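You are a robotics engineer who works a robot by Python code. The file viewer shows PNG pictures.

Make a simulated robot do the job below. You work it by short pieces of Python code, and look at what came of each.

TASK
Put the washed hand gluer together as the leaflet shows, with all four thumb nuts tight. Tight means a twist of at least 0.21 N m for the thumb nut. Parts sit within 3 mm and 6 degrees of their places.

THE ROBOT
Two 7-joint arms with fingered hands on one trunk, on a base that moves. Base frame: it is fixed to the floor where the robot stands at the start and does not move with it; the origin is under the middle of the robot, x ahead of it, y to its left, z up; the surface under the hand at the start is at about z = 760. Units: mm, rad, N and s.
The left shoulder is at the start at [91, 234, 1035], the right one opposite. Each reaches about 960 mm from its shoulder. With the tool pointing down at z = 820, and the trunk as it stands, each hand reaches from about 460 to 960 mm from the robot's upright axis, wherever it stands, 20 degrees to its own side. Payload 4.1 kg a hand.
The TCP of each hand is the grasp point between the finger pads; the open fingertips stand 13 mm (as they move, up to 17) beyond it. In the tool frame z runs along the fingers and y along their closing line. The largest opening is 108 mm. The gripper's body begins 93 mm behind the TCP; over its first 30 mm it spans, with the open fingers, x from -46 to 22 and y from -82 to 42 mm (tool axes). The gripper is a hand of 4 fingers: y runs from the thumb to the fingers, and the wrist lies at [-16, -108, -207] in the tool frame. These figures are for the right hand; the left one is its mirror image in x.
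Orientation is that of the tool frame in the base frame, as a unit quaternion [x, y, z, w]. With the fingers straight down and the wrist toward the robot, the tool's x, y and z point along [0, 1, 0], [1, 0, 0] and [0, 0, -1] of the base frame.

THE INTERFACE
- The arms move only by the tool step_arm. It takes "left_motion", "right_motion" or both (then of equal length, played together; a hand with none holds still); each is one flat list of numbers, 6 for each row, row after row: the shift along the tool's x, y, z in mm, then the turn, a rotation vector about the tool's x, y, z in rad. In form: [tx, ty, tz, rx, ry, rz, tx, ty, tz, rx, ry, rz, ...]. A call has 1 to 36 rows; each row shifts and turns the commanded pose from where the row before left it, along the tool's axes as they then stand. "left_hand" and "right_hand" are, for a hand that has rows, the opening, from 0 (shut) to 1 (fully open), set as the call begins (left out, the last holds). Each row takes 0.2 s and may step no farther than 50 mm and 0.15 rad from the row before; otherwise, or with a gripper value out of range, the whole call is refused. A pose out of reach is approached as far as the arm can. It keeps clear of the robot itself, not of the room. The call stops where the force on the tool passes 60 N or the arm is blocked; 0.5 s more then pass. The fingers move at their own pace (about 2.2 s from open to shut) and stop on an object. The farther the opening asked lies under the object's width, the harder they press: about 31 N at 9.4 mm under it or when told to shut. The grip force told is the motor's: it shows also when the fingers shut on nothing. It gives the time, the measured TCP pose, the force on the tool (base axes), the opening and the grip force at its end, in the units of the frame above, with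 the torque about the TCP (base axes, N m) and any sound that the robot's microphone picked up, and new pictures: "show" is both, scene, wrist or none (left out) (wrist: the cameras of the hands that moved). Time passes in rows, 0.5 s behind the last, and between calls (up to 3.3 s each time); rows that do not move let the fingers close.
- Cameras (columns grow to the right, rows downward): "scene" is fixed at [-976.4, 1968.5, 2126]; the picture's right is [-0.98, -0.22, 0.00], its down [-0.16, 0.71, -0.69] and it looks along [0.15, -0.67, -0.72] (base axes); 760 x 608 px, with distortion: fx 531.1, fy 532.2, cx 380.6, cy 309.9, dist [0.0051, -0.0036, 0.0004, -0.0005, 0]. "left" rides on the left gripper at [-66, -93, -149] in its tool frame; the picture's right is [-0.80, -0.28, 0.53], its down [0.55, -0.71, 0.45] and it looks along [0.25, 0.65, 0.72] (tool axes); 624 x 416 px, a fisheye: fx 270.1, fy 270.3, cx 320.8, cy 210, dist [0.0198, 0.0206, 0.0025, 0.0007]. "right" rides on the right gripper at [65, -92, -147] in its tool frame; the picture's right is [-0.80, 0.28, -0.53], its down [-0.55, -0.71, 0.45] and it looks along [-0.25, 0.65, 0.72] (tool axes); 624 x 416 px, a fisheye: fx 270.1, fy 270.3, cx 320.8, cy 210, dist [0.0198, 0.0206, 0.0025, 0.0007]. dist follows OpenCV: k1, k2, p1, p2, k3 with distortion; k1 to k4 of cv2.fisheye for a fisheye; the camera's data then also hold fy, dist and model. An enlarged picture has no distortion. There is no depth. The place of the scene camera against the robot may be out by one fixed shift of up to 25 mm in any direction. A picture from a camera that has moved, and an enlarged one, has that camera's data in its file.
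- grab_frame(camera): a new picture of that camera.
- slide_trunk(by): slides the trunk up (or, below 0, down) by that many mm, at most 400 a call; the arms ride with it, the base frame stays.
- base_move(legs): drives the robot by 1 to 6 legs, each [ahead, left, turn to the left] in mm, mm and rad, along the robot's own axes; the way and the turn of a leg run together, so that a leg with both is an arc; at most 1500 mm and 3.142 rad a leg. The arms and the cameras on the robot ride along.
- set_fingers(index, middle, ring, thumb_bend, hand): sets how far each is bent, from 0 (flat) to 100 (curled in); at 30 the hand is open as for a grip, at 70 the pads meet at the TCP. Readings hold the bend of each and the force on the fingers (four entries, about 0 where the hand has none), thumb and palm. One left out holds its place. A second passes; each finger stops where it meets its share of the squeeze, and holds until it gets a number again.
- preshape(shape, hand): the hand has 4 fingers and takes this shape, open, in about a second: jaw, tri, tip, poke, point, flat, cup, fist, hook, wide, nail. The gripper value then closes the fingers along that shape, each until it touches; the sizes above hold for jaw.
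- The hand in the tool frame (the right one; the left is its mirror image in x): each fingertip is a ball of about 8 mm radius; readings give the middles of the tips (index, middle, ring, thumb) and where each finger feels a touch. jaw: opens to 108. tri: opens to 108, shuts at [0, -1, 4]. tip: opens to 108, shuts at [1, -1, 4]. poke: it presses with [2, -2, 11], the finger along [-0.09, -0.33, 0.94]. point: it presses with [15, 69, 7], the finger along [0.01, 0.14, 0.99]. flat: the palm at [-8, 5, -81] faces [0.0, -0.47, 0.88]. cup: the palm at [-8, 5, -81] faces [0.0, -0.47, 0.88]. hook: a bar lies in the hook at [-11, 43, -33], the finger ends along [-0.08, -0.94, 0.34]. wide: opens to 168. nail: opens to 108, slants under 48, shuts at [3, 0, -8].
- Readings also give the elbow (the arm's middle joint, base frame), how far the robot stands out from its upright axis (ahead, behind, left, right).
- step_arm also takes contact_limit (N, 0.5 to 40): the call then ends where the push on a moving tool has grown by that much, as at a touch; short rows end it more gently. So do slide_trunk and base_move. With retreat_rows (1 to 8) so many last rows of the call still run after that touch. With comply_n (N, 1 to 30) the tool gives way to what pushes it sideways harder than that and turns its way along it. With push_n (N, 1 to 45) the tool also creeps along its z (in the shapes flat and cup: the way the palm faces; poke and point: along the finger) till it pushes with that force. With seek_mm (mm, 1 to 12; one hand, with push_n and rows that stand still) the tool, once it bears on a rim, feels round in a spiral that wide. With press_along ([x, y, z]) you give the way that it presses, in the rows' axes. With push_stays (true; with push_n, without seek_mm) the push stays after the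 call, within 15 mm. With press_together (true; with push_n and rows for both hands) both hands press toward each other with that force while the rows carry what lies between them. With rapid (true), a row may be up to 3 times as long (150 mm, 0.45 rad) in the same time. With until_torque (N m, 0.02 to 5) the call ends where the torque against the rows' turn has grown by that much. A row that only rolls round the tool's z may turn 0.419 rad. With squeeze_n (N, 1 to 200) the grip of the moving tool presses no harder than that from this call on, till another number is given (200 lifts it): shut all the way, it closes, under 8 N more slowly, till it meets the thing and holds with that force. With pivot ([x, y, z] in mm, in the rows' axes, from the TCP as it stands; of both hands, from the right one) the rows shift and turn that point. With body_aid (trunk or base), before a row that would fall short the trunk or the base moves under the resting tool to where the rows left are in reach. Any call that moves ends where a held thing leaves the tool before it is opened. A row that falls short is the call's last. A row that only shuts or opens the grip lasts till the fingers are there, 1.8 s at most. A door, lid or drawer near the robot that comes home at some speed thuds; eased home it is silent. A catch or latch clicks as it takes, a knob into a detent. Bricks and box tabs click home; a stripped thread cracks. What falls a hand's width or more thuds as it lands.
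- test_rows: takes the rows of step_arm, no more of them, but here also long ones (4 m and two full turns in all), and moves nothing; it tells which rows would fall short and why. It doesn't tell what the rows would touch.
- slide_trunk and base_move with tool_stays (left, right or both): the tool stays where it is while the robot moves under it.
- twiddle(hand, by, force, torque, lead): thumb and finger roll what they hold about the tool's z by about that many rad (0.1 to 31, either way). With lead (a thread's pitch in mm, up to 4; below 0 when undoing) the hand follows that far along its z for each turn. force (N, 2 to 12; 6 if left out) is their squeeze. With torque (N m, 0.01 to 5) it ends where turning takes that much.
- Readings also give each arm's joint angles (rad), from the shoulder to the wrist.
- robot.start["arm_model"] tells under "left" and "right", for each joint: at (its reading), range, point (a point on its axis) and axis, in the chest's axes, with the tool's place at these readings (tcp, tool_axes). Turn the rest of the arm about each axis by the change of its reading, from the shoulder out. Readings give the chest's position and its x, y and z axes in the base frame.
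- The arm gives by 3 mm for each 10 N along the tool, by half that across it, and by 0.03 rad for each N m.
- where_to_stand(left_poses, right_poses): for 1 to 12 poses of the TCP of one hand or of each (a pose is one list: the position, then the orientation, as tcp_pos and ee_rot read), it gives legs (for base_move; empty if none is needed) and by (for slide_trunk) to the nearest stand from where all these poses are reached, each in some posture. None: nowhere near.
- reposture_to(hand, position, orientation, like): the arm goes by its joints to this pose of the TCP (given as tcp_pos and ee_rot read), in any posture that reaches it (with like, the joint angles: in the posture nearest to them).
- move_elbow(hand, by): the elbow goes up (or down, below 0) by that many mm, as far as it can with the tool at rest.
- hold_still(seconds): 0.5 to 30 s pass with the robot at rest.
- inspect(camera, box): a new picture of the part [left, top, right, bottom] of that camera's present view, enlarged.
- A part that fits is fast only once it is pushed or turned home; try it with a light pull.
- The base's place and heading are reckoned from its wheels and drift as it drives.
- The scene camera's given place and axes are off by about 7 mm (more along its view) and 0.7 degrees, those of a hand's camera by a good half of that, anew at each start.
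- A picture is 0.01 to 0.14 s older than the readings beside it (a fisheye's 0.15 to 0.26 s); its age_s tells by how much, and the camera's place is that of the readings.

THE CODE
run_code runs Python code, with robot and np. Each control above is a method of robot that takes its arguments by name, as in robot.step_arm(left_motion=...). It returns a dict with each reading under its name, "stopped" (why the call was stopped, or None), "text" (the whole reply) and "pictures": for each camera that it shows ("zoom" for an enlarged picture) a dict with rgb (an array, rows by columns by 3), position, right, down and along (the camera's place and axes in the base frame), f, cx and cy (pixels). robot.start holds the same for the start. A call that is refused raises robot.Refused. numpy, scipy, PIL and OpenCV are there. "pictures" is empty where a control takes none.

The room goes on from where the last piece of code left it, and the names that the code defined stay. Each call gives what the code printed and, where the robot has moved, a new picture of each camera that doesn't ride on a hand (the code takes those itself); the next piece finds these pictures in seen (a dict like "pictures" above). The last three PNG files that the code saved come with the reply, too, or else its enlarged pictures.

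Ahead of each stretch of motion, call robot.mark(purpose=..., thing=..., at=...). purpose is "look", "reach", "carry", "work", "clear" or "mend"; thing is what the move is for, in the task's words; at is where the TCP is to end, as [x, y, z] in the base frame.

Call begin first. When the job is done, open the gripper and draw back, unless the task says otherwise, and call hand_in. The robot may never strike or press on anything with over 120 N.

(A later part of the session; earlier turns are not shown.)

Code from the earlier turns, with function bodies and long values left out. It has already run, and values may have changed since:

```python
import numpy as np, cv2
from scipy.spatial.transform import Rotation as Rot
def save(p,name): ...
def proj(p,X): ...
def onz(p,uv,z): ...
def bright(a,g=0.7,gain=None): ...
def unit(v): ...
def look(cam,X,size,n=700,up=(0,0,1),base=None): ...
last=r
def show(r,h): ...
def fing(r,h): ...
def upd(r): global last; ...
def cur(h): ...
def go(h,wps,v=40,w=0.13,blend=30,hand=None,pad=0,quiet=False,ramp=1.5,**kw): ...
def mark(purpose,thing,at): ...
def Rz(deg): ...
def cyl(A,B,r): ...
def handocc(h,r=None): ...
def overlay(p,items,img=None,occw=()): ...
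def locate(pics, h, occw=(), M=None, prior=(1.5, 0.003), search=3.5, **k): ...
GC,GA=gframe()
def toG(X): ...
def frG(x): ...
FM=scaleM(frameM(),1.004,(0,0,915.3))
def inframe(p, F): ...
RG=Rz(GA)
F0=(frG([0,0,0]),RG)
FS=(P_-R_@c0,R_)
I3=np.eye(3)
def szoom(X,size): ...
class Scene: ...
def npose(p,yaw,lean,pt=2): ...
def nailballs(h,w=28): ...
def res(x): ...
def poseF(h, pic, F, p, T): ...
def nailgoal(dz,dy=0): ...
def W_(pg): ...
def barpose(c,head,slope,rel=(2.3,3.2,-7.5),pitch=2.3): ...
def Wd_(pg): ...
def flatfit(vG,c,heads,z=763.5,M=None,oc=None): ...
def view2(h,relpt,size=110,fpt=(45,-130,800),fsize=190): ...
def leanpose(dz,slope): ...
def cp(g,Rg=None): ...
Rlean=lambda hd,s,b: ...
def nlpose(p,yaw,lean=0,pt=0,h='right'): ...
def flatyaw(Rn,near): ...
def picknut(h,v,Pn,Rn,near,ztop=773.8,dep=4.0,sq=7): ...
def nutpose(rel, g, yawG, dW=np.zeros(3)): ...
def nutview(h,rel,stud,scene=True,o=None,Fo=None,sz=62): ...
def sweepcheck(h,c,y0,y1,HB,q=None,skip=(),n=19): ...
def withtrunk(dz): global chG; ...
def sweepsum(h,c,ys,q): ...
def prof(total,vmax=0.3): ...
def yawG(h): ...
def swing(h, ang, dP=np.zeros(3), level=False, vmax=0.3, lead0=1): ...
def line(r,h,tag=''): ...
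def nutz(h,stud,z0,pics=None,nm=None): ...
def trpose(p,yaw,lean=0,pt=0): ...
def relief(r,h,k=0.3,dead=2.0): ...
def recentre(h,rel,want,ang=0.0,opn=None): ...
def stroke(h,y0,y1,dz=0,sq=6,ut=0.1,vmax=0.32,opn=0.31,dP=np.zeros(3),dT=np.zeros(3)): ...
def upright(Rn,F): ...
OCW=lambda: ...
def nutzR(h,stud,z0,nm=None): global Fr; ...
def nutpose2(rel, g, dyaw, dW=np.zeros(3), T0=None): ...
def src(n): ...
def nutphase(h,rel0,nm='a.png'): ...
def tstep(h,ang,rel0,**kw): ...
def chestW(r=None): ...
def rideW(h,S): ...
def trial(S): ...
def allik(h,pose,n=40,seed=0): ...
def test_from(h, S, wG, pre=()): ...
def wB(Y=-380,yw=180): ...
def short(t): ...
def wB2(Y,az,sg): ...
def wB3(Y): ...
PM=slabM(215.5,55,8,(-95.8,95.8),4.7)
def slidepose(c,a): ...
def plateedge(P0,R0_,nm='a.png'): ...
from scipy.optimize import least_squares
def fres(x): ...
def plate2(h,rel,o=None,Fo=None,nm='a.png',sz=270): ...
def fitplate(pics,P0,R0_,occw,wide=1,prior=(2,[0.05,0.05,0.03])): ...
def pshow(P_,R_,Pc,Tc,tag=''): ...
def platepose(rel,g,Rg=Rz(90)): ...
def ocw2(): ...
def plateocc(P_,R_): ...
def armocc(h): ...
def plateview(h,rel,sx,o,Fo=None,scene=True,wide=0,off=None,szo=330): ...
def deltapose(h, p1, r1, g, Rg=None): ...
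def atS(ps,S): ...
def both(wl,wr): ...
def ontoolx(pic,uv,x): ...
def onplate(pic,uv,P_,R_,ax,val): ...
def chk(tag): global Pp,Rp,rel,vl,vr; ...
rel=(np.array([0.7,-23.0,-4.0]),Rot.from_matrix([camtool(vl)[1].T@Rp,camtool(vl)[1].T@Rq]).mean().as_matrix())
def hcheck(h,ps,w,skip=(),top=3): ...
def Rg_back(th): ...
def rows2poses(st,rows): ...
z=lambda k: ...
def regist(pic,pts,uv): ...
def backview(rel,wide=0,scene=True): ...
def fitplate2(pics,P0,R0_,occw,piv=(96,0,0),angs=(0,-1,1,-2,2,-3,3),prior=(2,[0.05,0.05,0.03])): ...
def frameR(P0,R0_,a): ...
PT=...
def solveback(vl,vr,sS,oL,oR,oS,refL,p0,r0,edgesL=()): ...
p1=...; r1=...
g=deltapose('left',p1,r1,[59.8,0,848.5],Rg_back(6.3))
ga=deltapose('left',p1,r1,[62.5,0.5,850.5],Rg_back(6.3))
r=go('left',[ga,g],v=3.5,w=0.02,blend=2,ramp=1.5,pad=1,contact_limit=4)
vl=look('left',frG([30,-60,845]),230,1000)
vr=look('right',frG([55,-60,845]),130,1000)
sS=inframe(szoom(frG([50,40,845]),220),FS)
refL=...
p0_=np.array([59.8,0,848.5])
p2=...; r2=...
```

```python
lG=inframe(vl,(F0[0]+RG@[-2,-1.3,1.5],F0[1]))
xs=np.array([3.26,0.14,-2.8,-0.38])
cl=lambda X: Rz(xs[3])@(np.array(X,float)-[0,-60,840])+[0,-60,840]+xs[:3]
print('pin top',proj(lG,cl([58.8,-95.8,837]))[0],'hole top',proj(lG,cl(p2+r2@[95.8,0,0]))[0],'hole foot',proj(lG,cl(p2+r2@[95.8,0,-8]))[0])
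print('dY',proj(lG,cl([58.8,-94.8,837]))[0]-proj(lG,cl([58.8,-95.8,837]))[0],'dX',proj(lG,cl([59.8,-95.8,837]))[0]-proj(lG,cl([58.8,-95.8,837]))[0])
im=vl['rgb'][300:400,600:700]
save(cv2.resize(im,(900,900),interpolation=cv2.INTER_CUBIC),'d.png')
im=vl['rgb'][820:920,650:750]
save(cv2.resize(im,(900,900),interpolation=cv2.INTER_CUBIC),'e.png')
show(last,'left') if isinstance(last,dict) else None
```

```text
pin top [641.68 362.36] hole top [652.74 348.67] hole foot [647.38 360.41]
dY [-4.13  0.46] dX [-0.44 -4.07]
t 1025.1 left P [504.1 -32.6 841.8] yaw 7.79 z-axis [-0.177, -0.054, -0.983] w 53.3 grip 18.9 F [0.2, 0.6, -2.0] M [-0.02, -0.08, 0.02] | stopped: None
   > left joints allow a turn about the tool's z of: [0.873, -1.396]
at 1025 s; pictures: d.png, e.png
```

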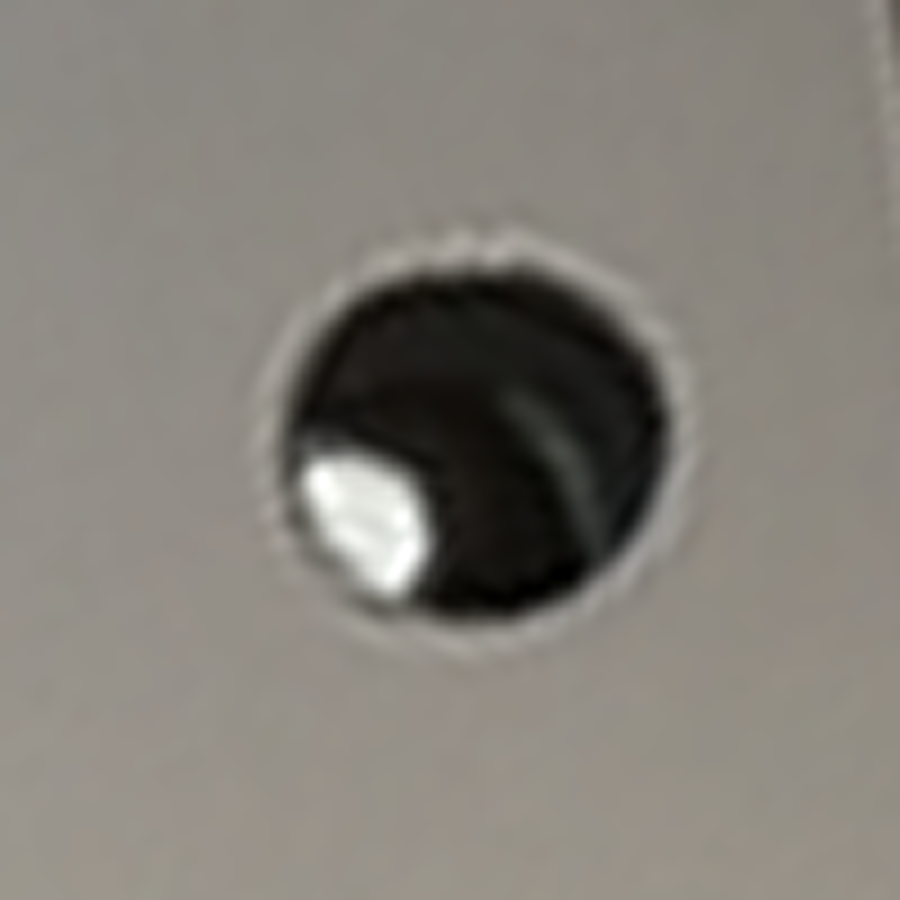

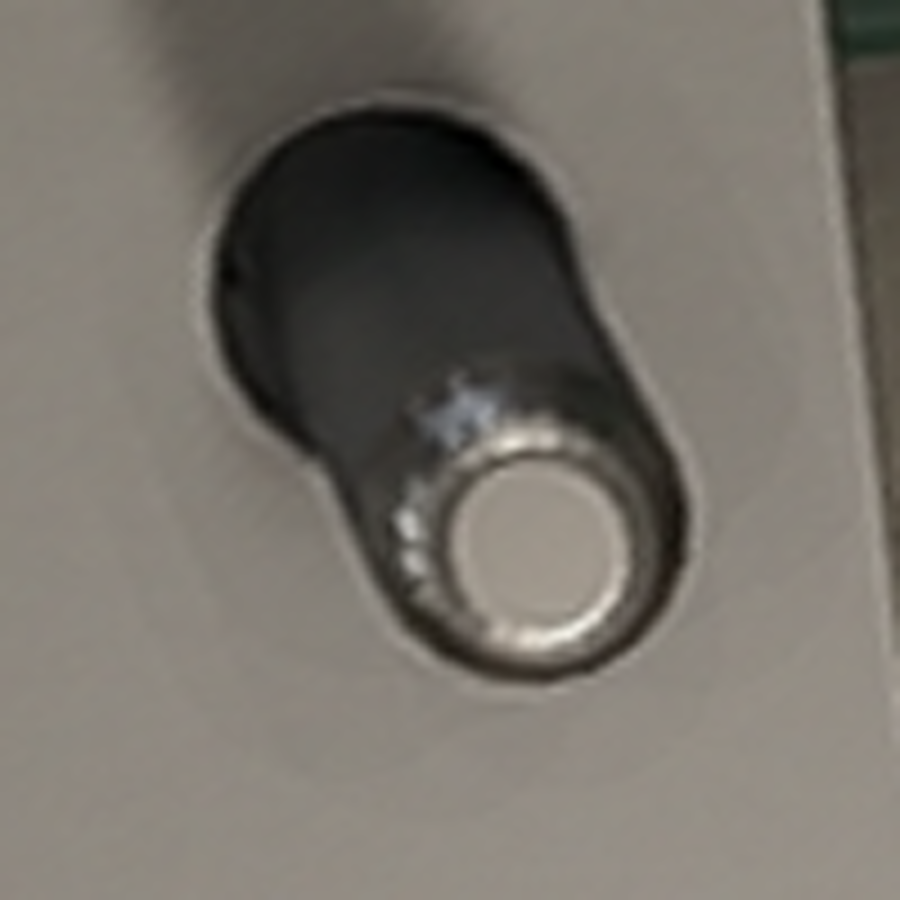

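```python
p1,r1=p2,r2
h='left'
wA=deltapose(h,p1,r1,[60.2,0.5,847.0],Rg_back(5.8))
wB=deltapose(h,p1,r1,[60.0,0.5,843.0],Rg_back(5.5))
mark('carry','back plate',wB[0])
P_before,T_before=cur(h)
r=go(h,[wA,wB],v=1.6,w=0.02,blend=0.5,pad=2,contact_limit=4)
print(r['text'][:1500])
print('moved G',np.round(RG.T@(cur(h)[0]-P_before),2))
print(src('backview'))
```

```text
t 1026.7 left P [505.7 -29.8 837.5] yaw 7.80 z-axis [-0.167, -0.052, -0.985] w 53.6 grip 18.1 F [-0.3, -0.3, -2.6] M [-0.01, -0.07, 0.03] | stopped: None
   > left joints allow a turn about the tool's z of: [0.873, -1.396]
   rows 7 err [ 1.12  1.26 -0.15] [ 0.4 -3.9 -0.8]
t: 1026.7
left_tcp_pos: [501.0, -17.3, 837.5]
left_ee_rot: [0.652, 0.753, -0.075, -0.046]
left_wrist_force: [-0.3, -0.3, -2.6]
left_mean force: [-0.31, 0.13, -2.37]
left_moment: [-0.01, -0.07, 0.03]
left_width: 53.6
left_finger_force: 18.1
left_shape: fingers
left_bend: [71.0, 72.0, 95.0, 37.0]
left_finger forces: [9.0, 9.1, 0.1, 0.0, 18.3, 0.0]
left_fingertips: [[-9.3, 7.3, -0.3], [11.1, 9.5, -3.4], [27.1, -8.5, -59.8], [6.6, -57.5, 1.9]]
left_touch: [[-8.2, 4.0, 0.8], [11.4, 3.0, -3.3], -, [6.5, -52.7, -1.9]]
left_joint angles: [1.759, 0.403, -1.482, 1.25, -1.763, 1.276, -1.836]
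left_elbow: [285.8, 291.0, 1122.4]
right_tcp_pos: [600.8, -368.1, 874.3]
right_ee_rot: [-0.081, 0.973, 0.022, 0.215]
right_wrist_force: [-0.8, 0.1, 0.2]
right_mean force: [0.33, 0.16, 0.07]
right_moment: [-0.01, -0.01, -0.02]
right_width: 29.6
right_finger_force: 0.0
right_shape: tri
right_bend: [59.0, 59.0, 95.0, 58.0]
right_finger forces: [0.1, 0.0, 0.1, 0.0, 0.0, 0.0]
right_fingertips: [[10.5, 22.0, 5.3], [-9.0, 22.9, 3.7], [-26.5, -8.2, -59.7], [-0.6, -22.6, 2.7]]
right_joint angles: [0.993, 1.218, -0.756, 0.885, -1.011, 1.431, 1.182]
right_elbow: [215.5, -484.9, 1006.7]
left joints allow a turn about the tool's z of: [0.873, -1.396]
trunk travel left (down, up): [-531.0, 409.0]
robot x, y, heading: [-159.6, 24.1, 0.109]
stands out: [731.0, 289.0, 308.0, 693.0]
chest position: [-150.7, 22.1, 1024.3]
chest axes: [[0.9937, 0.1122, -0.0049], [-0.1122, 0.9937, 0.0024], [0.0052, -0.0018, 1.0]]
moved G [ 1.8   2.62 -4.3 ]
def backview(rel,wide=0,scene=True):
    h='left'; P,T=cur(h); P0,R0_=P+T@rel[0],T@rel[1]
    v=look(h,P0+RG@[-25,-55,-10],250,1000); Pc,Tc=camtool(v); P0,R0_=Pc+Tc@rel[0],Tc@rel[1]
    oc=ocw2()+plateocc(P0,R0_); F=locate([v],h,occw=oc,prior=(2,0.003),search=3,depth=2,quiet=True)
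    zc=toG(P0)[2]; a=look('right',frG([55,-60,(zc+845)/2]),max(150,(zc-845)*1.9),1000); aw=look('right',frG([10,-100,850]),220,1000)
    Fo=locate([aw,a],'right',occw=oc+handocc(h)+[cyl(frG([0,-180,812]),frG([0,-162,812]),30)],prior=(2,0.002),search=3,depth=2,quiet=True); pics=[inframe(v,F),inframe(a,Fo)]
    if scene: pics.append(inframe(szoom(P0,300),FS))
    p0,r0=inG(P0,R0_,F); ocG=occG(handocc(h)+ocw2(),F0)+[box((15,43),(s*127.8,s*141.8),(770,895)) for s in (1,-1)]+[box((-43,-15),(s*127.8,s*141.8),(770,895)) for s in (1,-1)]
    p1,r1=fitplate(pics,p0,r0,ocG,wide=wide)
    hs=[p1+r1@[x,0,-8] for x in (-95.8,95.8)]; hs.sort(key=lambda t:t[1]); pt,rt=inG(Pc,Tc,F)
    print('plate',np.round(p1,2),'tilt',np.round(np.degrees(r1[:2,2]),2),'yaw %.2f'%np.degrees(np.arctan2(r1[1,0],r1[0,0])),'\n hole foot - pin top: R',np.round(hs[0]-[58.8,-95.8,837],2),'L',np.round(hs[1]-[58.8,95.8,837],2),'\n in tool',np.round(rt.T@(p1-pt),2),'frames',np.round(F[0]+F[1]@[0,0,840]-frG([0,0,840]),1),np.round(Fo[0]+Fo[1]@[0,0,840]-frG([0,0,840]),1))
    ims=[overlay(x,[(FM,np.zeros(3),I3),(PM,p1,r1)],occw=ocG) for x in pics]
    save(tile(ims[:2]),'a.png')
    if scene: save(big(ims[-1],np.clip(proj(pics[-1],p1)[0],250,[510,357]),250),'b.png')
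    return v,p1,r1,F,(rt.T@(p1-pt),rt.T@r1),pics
at 1027 s; pictures: scene
```

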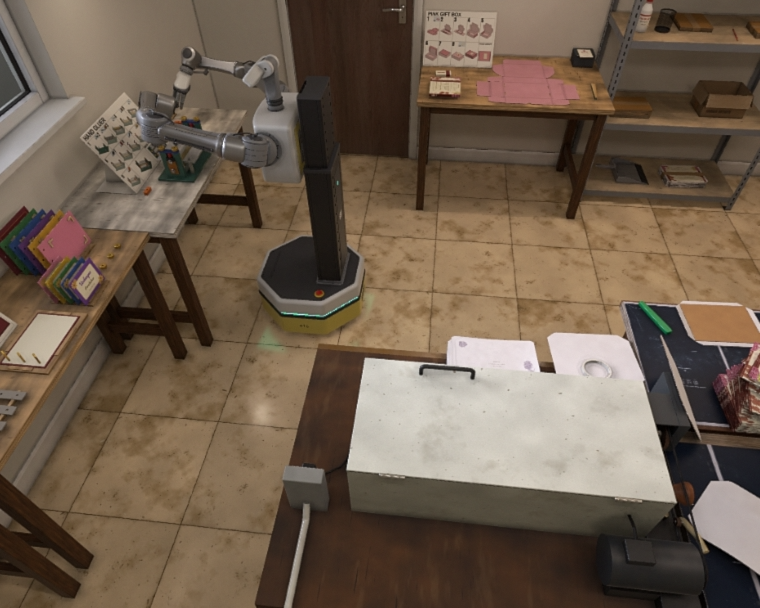

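```python
def bpics():
    P,T=cur('left'); c=P+T@rel[0]
    vl=look('left',c+RG@[-25,-55,-10],250,1000); vr=look('right',frG([55,-60,845]),150,1000); sS=szoom(c,300)
    save(vl['rgb'],'a.png'); save(bright(vr['rgb']) if False else vr['rgb'],'b.png')
    return vl,vr,sS
vl,vr,sS=bpics()
```

```text
at 1027 s; pictures: a.png, b.png
```

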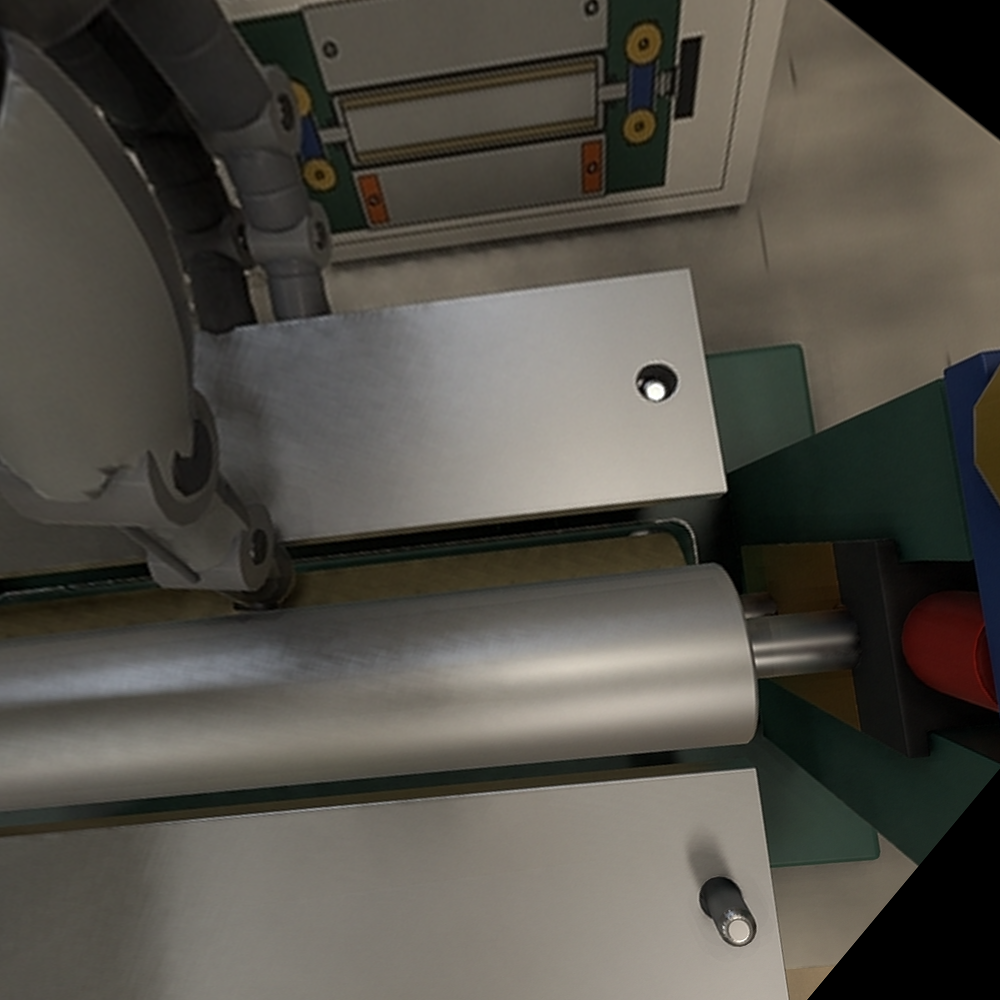

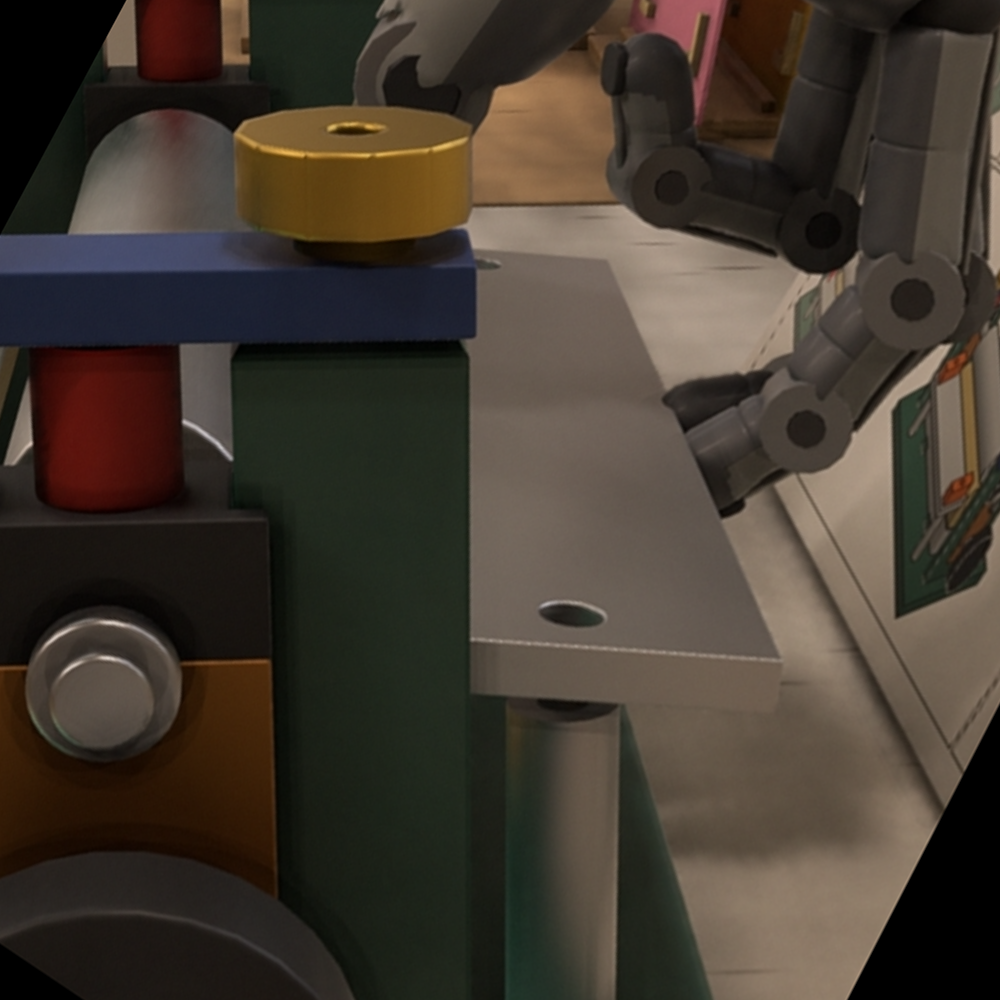

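```python
p1=p1+np.array([1.6,2.3,-4.3]); r1=Rg_back(5.4)
wC=deltapose(h,p1,r1,[60.0,0.5,838.3],Rg_back(4.0))
P_before,T_before=cur(h)
r=go(h,[wC],v=1.5,w=0.012,blend=0.5,pad=2,contact_limit=4)
print('moved G',np.round(RG.T@(cur(h)[0]-P_before),2), r['left_finger forces'], r['left_touch'])
vl,vr,sS=bpics()
```

```text
t 1028.3 left P [503.7 -31.1 833.8] yaw 7.92 z-axis [-0.145, -0.045, -0.988] w 53.2 grip 18.5 F [2.3, 0.9, -1.6] M [0.0, -0.06, 0.01] | stopped: None
   > left joints allow a turn about the tool's z of: [0.873, -1.396]
   rows 7 err [-1.2  -0.35  0.44] [4.7 2.1 1.3]
moved G [-2.13 -1.07 -3.7 ] [9.8, 9.7, 0.0, 0.0, 17.1, 0.1] [[-7.4, 3.9, -0.9], [11.3, 4.6, -3.1], None, [6.0, -51.7, -1.2]]
at 1028 s; pictures: scene, a.png, b.png
```

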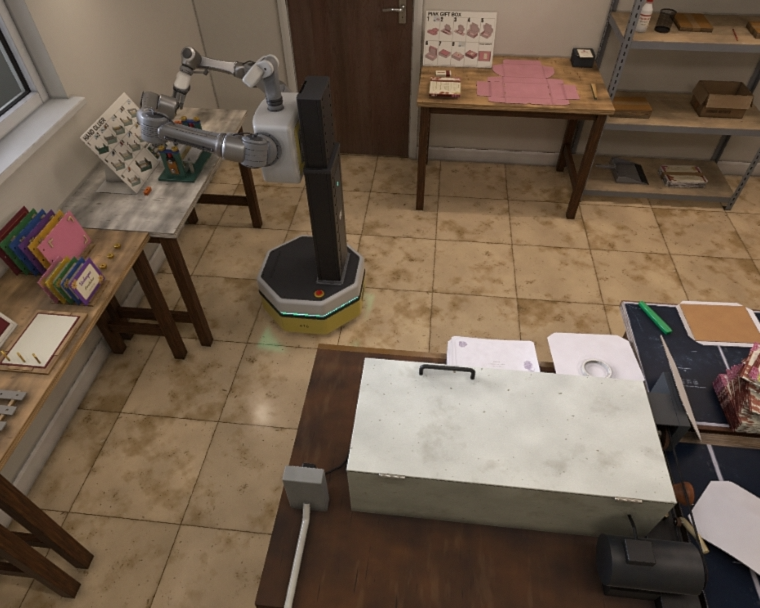

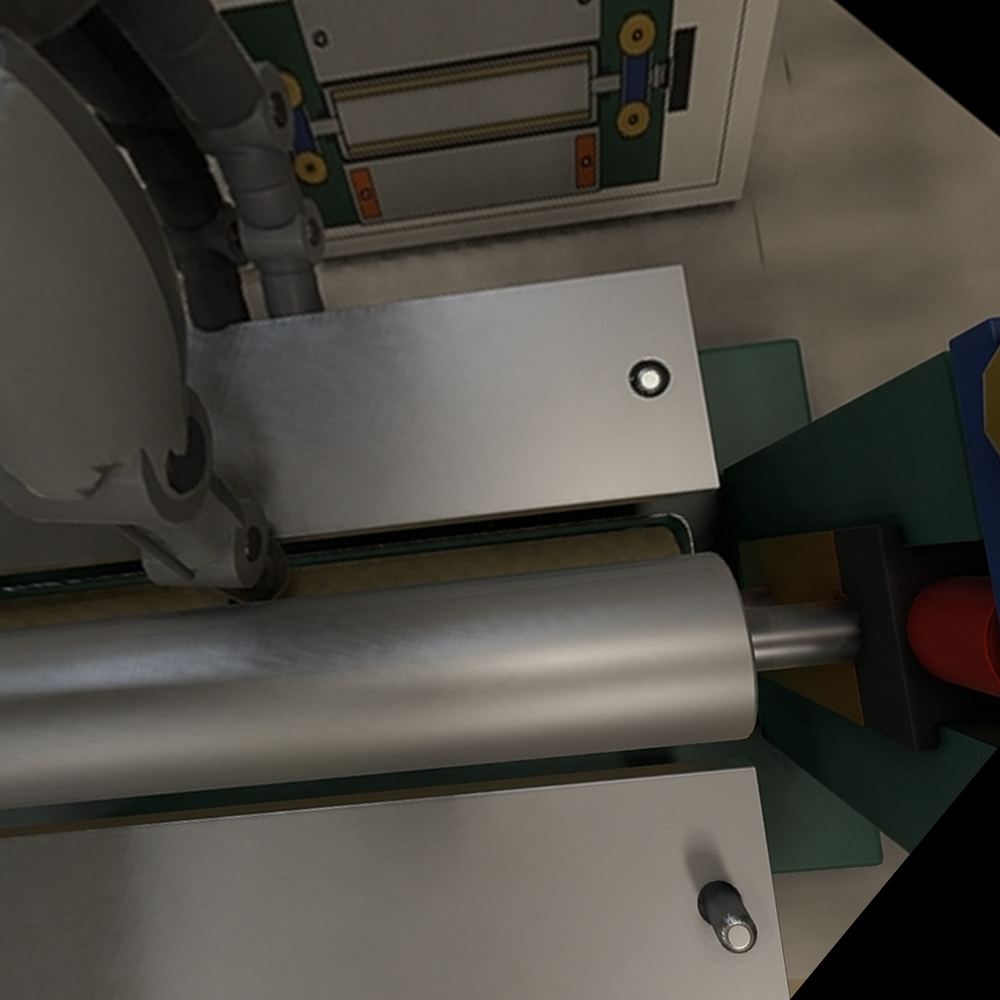

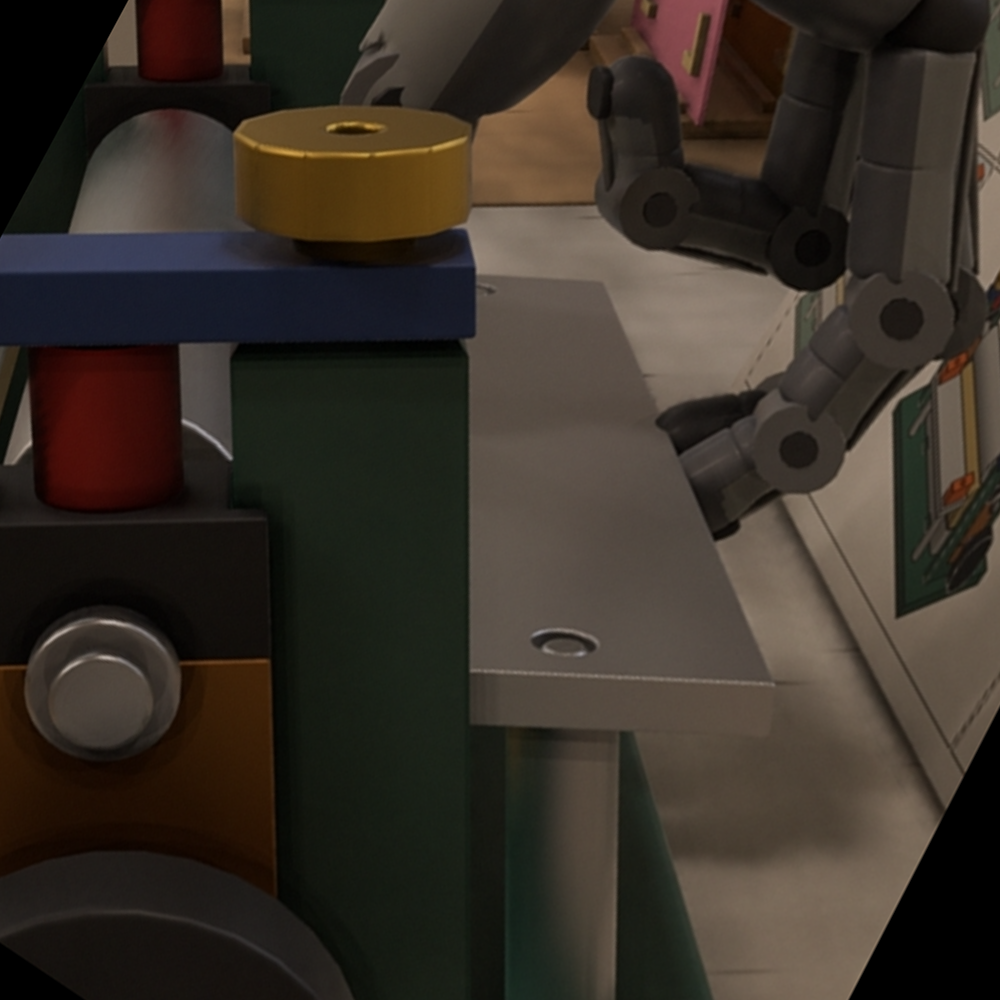

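```python
mark('clear','back plate',cur('left')[0])
r=upd(robot.set_fingers(hand='left',index=56,middle=56)); show(r,'left'); print(r['left_finger forces'],r['left_fingertips'],r['left_touch'],r['left_bend'])
vl,vr,sS=bpics()
```

```text
t 1029.3 left P [501.3 -32.  834.9] yaw 7.91 z-axis [-0.148, -0.045, -0.988] w 69.6 grip 3.6 F [-4.0, 1.6, 2.5] M [-0.01, 0.05, -0.07] | stopped: None
[0.0, 0.1, 0.0, 0.1, 7.3, 0.1] [[-8.2, 26.6, 0.4], [11.3, 28.4, -1.5], [27.1, -8.5, -59.8], [7.1, -56.7, 3.3]] [None, None, None, [4.9, -51.7, 1.9]] [58.0, 58.0, 95.0, 33.0]
at 1029 s; pictures: scene, a.png, b.png
```

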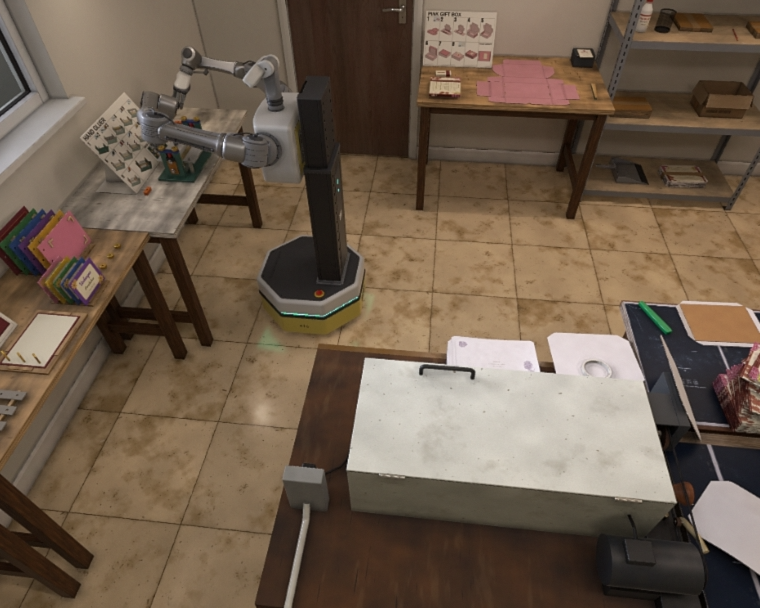

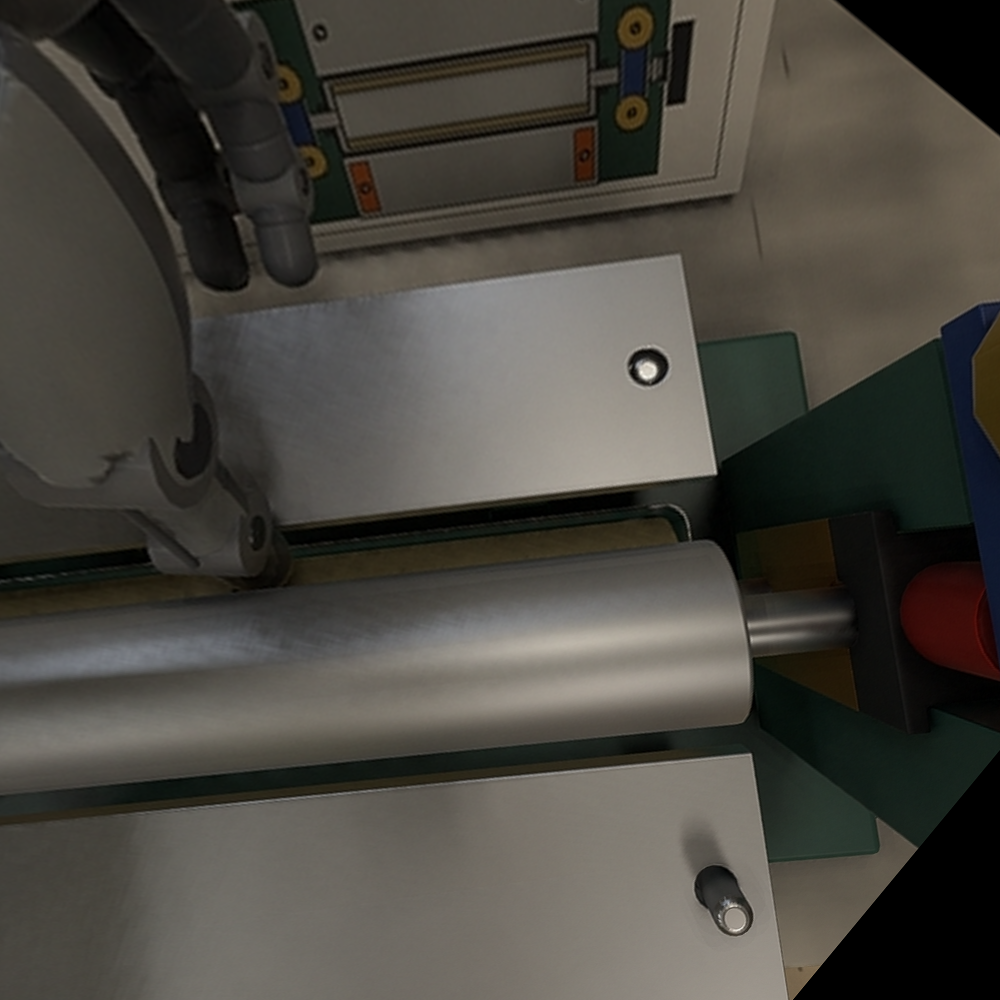

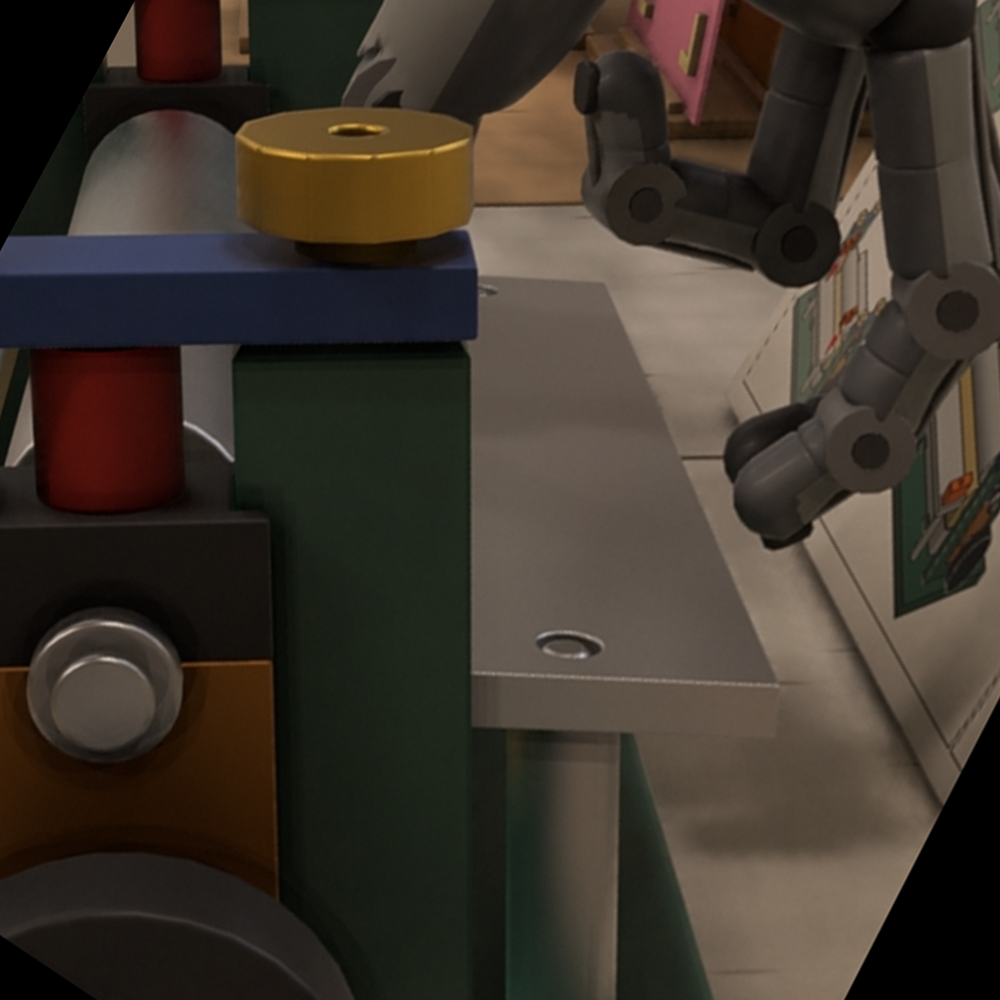

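```python
r=upd(robot.set_fingers(hand='left',thumb_bend=31)); show(r,'left'); print(r['left_finger forces'],r['left_fingertips'],r['left_touch'],r['left_bend']); print([l for l in r['text'].split('\n') if 'sound' in l or 'hear' in l])
vl,vr,sS=bpics()
```

```text
t 1030.7 left P [504.  -30.3 834.2] yaw 8.08 z-axis [-0.15, -0.044, -0.988] w 75.3 grip 1.1 F [0.1, 0.4, 1.5] M [0.05, 0.07, 0.01] | stopped: None
[0.0, 0.0, 0.0, 0.1, 1.6, 0.1] [[-9.3, 29.8, 1.3], [11.1, 28.0, -0.1], [27.1, -8.5, -59.8], [6.6, -60.5, 2.2]] [None, None, None, [4.2, -67.8, 9.2]] [57.0, 57.0, 95.0, 34.0]
[]
at 1031 s; pictures: scene, a.png, b.png
```

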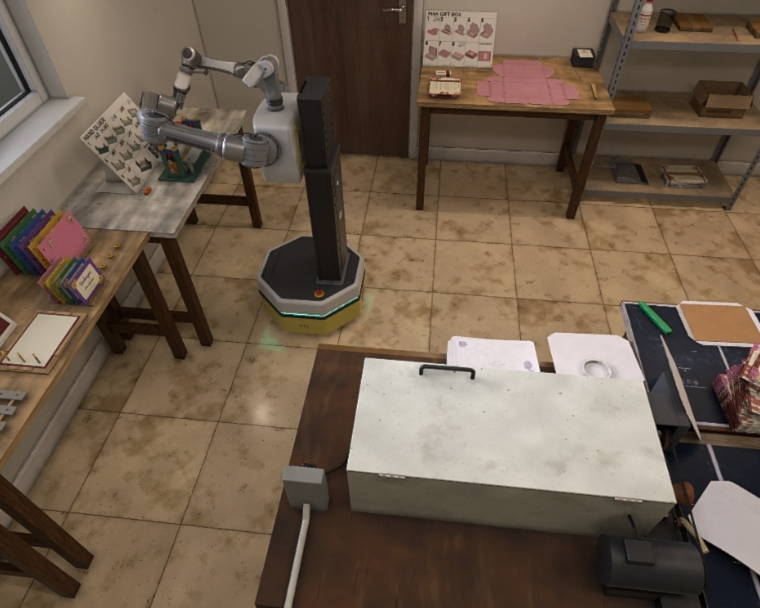

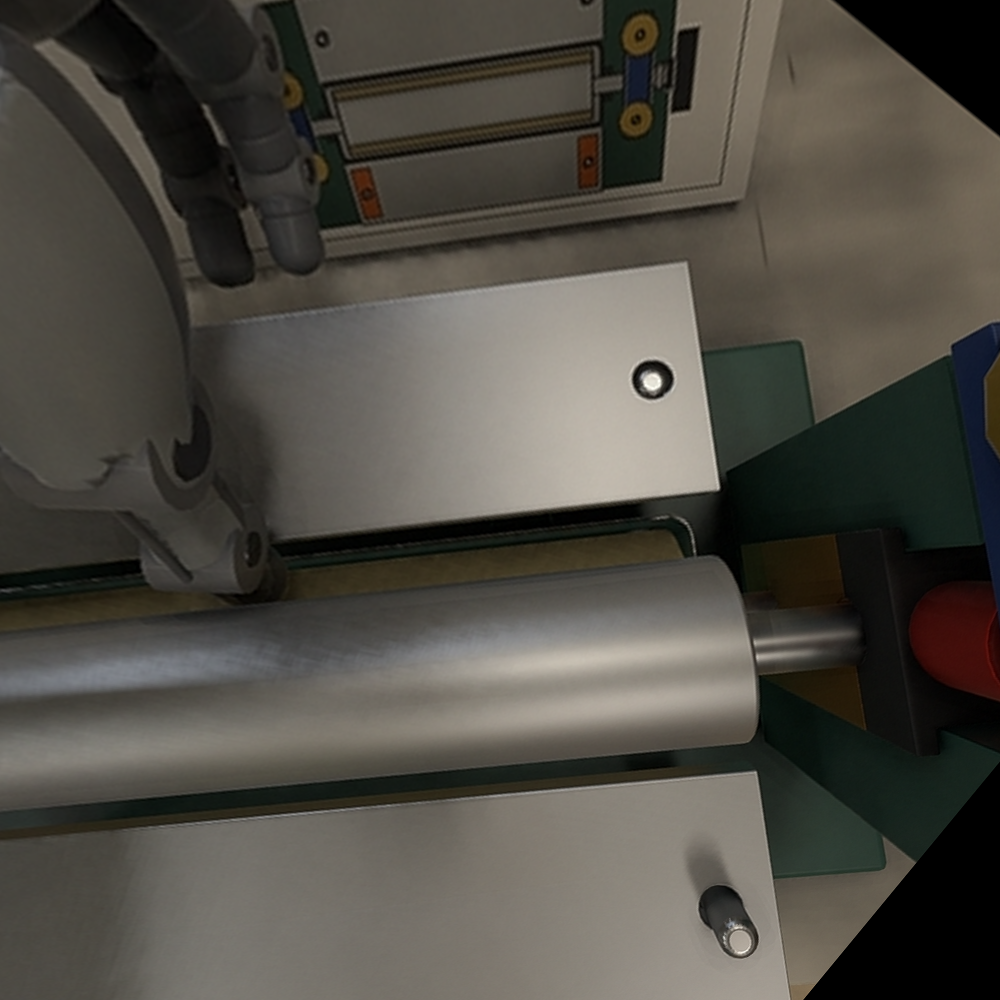

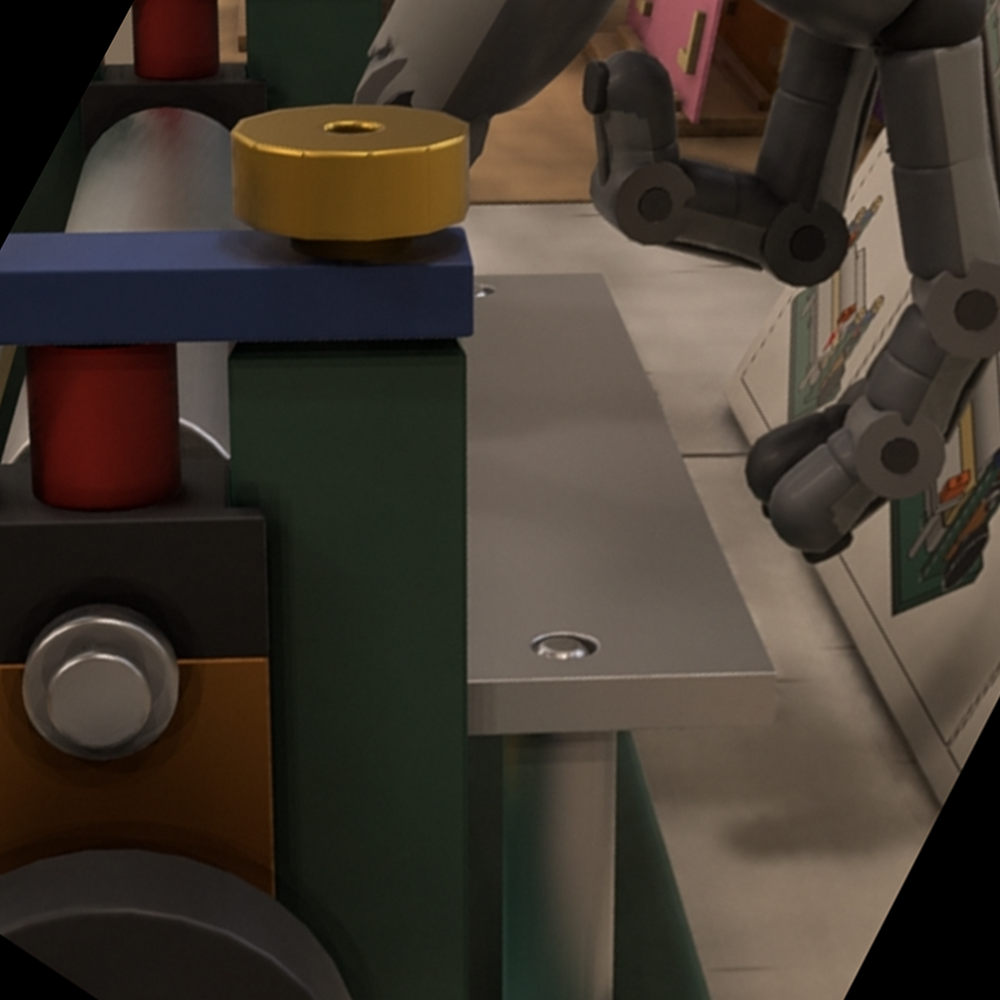

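```python
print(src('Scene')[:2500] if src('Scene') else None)
a=look('left',frG([165,-60,800]),260,1000); save(bright(a['rgb']) if False else a['rgb'],'a.png')
b=look('right',frG([186,-365,765]),80,900); save(b['rgb'],'b.png')
c=look('right',frG([175,0,820]),330,1000); save(c['rgb'],'c.png')
```

```text
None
at 1031 s; pictures: a.png, b.png, c.png
```

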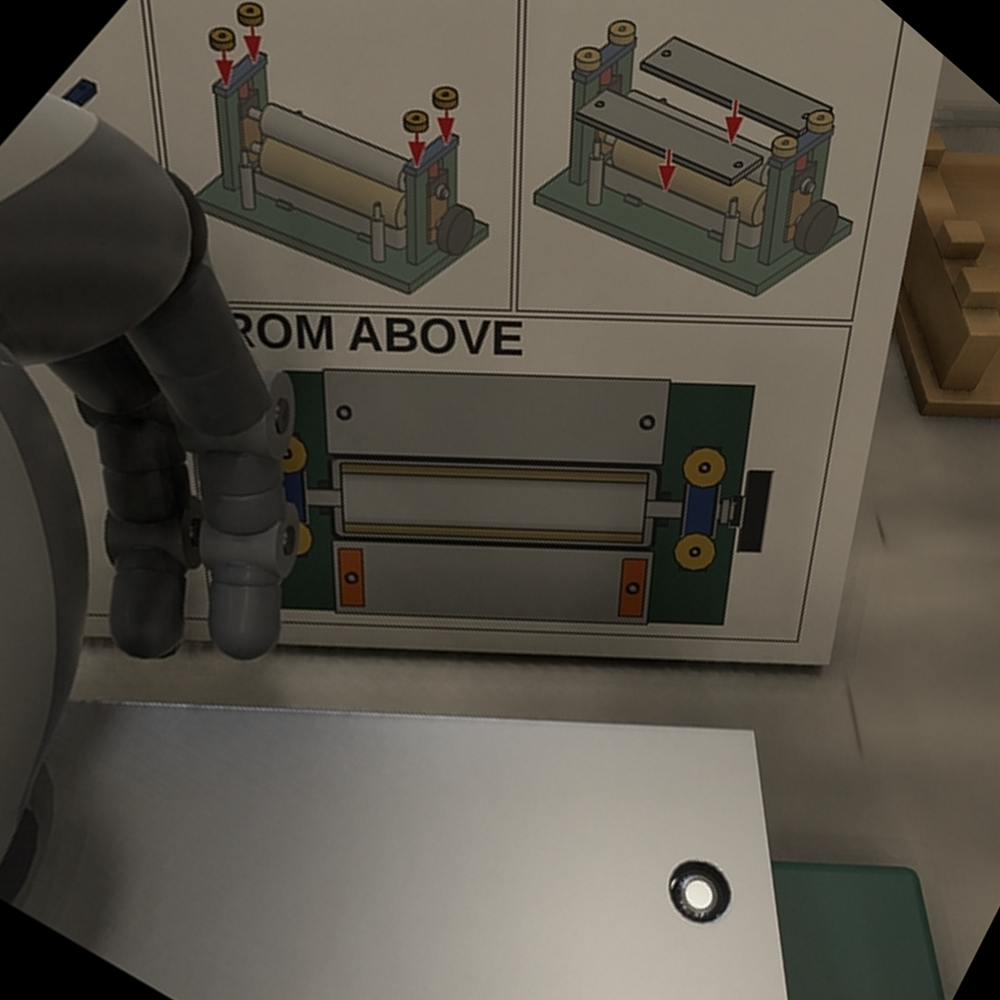

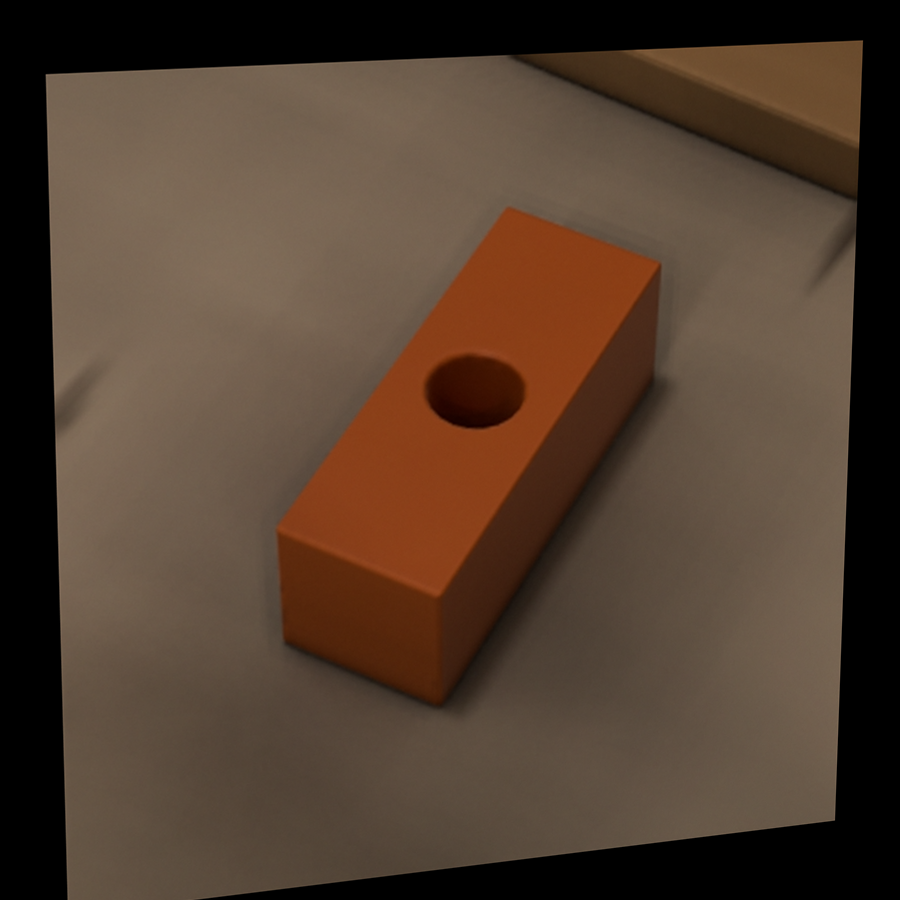

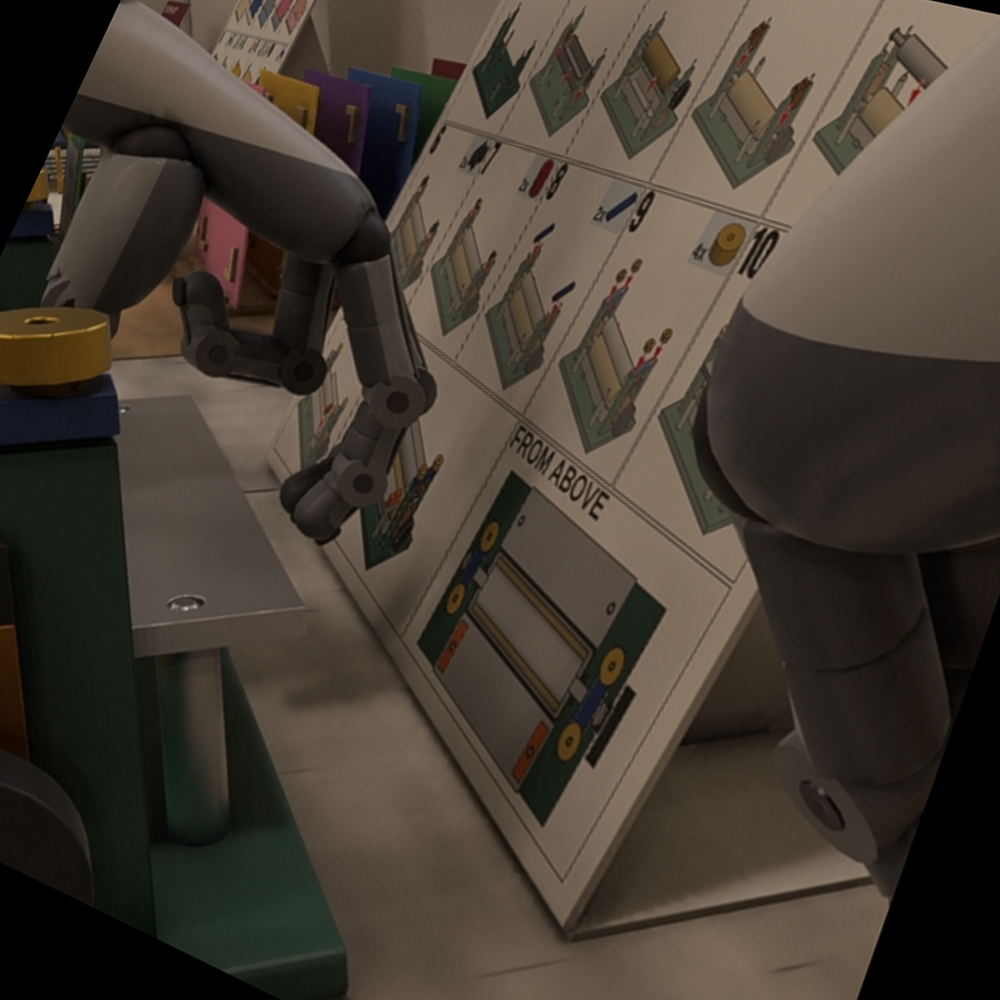

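```python
uv=np.array([(509,207),(661,264),(441,597),(277,528),(653,381),(442,708),(285,642),(475,390)],float)
sg=np.array([(1,1,0),(1,-1,0),(-1,-1,0),(-1,1,0),(1,-1,-1),(-1,-1,-1),(-1,1,-1),(0,0,0)],float)
def f(x):
    X=(sg*[x[3]/2,x[4]/2,x[5]])@Rz(x[2]).T+[x[0],x[1],760.7+x[5]]
    return (proj(b,X)-uv).ravel()
c0=frG([186,-365,771]); so=least_squares(f,[c0[0],c0[1],GA+3,44,16,15]); print(np.round(so.x,2),np.round(so.fun,1)); oR=so.x.copy(); print(toG([oR[0],oR[1],760.7+oR[5]]),oR[2]-GA)
print('hole dia',np.linalg.norm(onz(b,(425,390),760.7+oR[5])-onz(b,(526,390),760.7+oR[5])))
P,T=cur('left')
for n,x in (('tip',[6.6,-60.5,2.2]),('nail',[4.2,-67.8,9.2]),('tcp',[0,0,0]),('idx',[-9.3,29.8,1.3])): print(n,np.round(toG(P+T@x),1))
print(np.round(RG.T@T,3))
print(Scene().n)
```

```text
[ 645.57 -381.44   10.44   43.     15.57   15.83] [-1.   0.2  0.5 -0.2 -0.1 -1.5  0.4  0.2  0.3 -0.5 -0.7  0.4 -0.5  0.1  1.2  1.3]
[ 187.85 -366.54  771.99] 4.304901383594402
hole dia 8.83271331620987
tip [ 24.2   2.2 836.7]
nail [ 16.   -0.6 830.9]
tcp [ 84.6  -2.3 829.7]
idx [114.1 -10.6 824. ]
[[-0.04  0.99 -0.15]
 [ 1.    0.03 -0.03]
 [-0.02 -0.15 -0.99]]
['post+1+1', 'stud+1+1', 'pin+1+1', 'post+1-1', 'stud+1-1', 'pin+1-1', 'post-1+1', 'stud-1+1', 'pin-1+1', 'post-1-1', 'stud-1-1', 'pin-1-1', 'base', 'table', 'wall', 'foot', 'sill', 'cradle', 'rail1', 'rail2', 'cards', 'knob', 'leaflet', 'prop', 'prop2', 'steel', 'orangeR', 'plateR', 'orangeL', 'barL', 'plateL', 'barR', 'nRB', 'nRF', 'nLB', 'nLF']
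at 1031 s; pictures: none, as the robot has not moved
```

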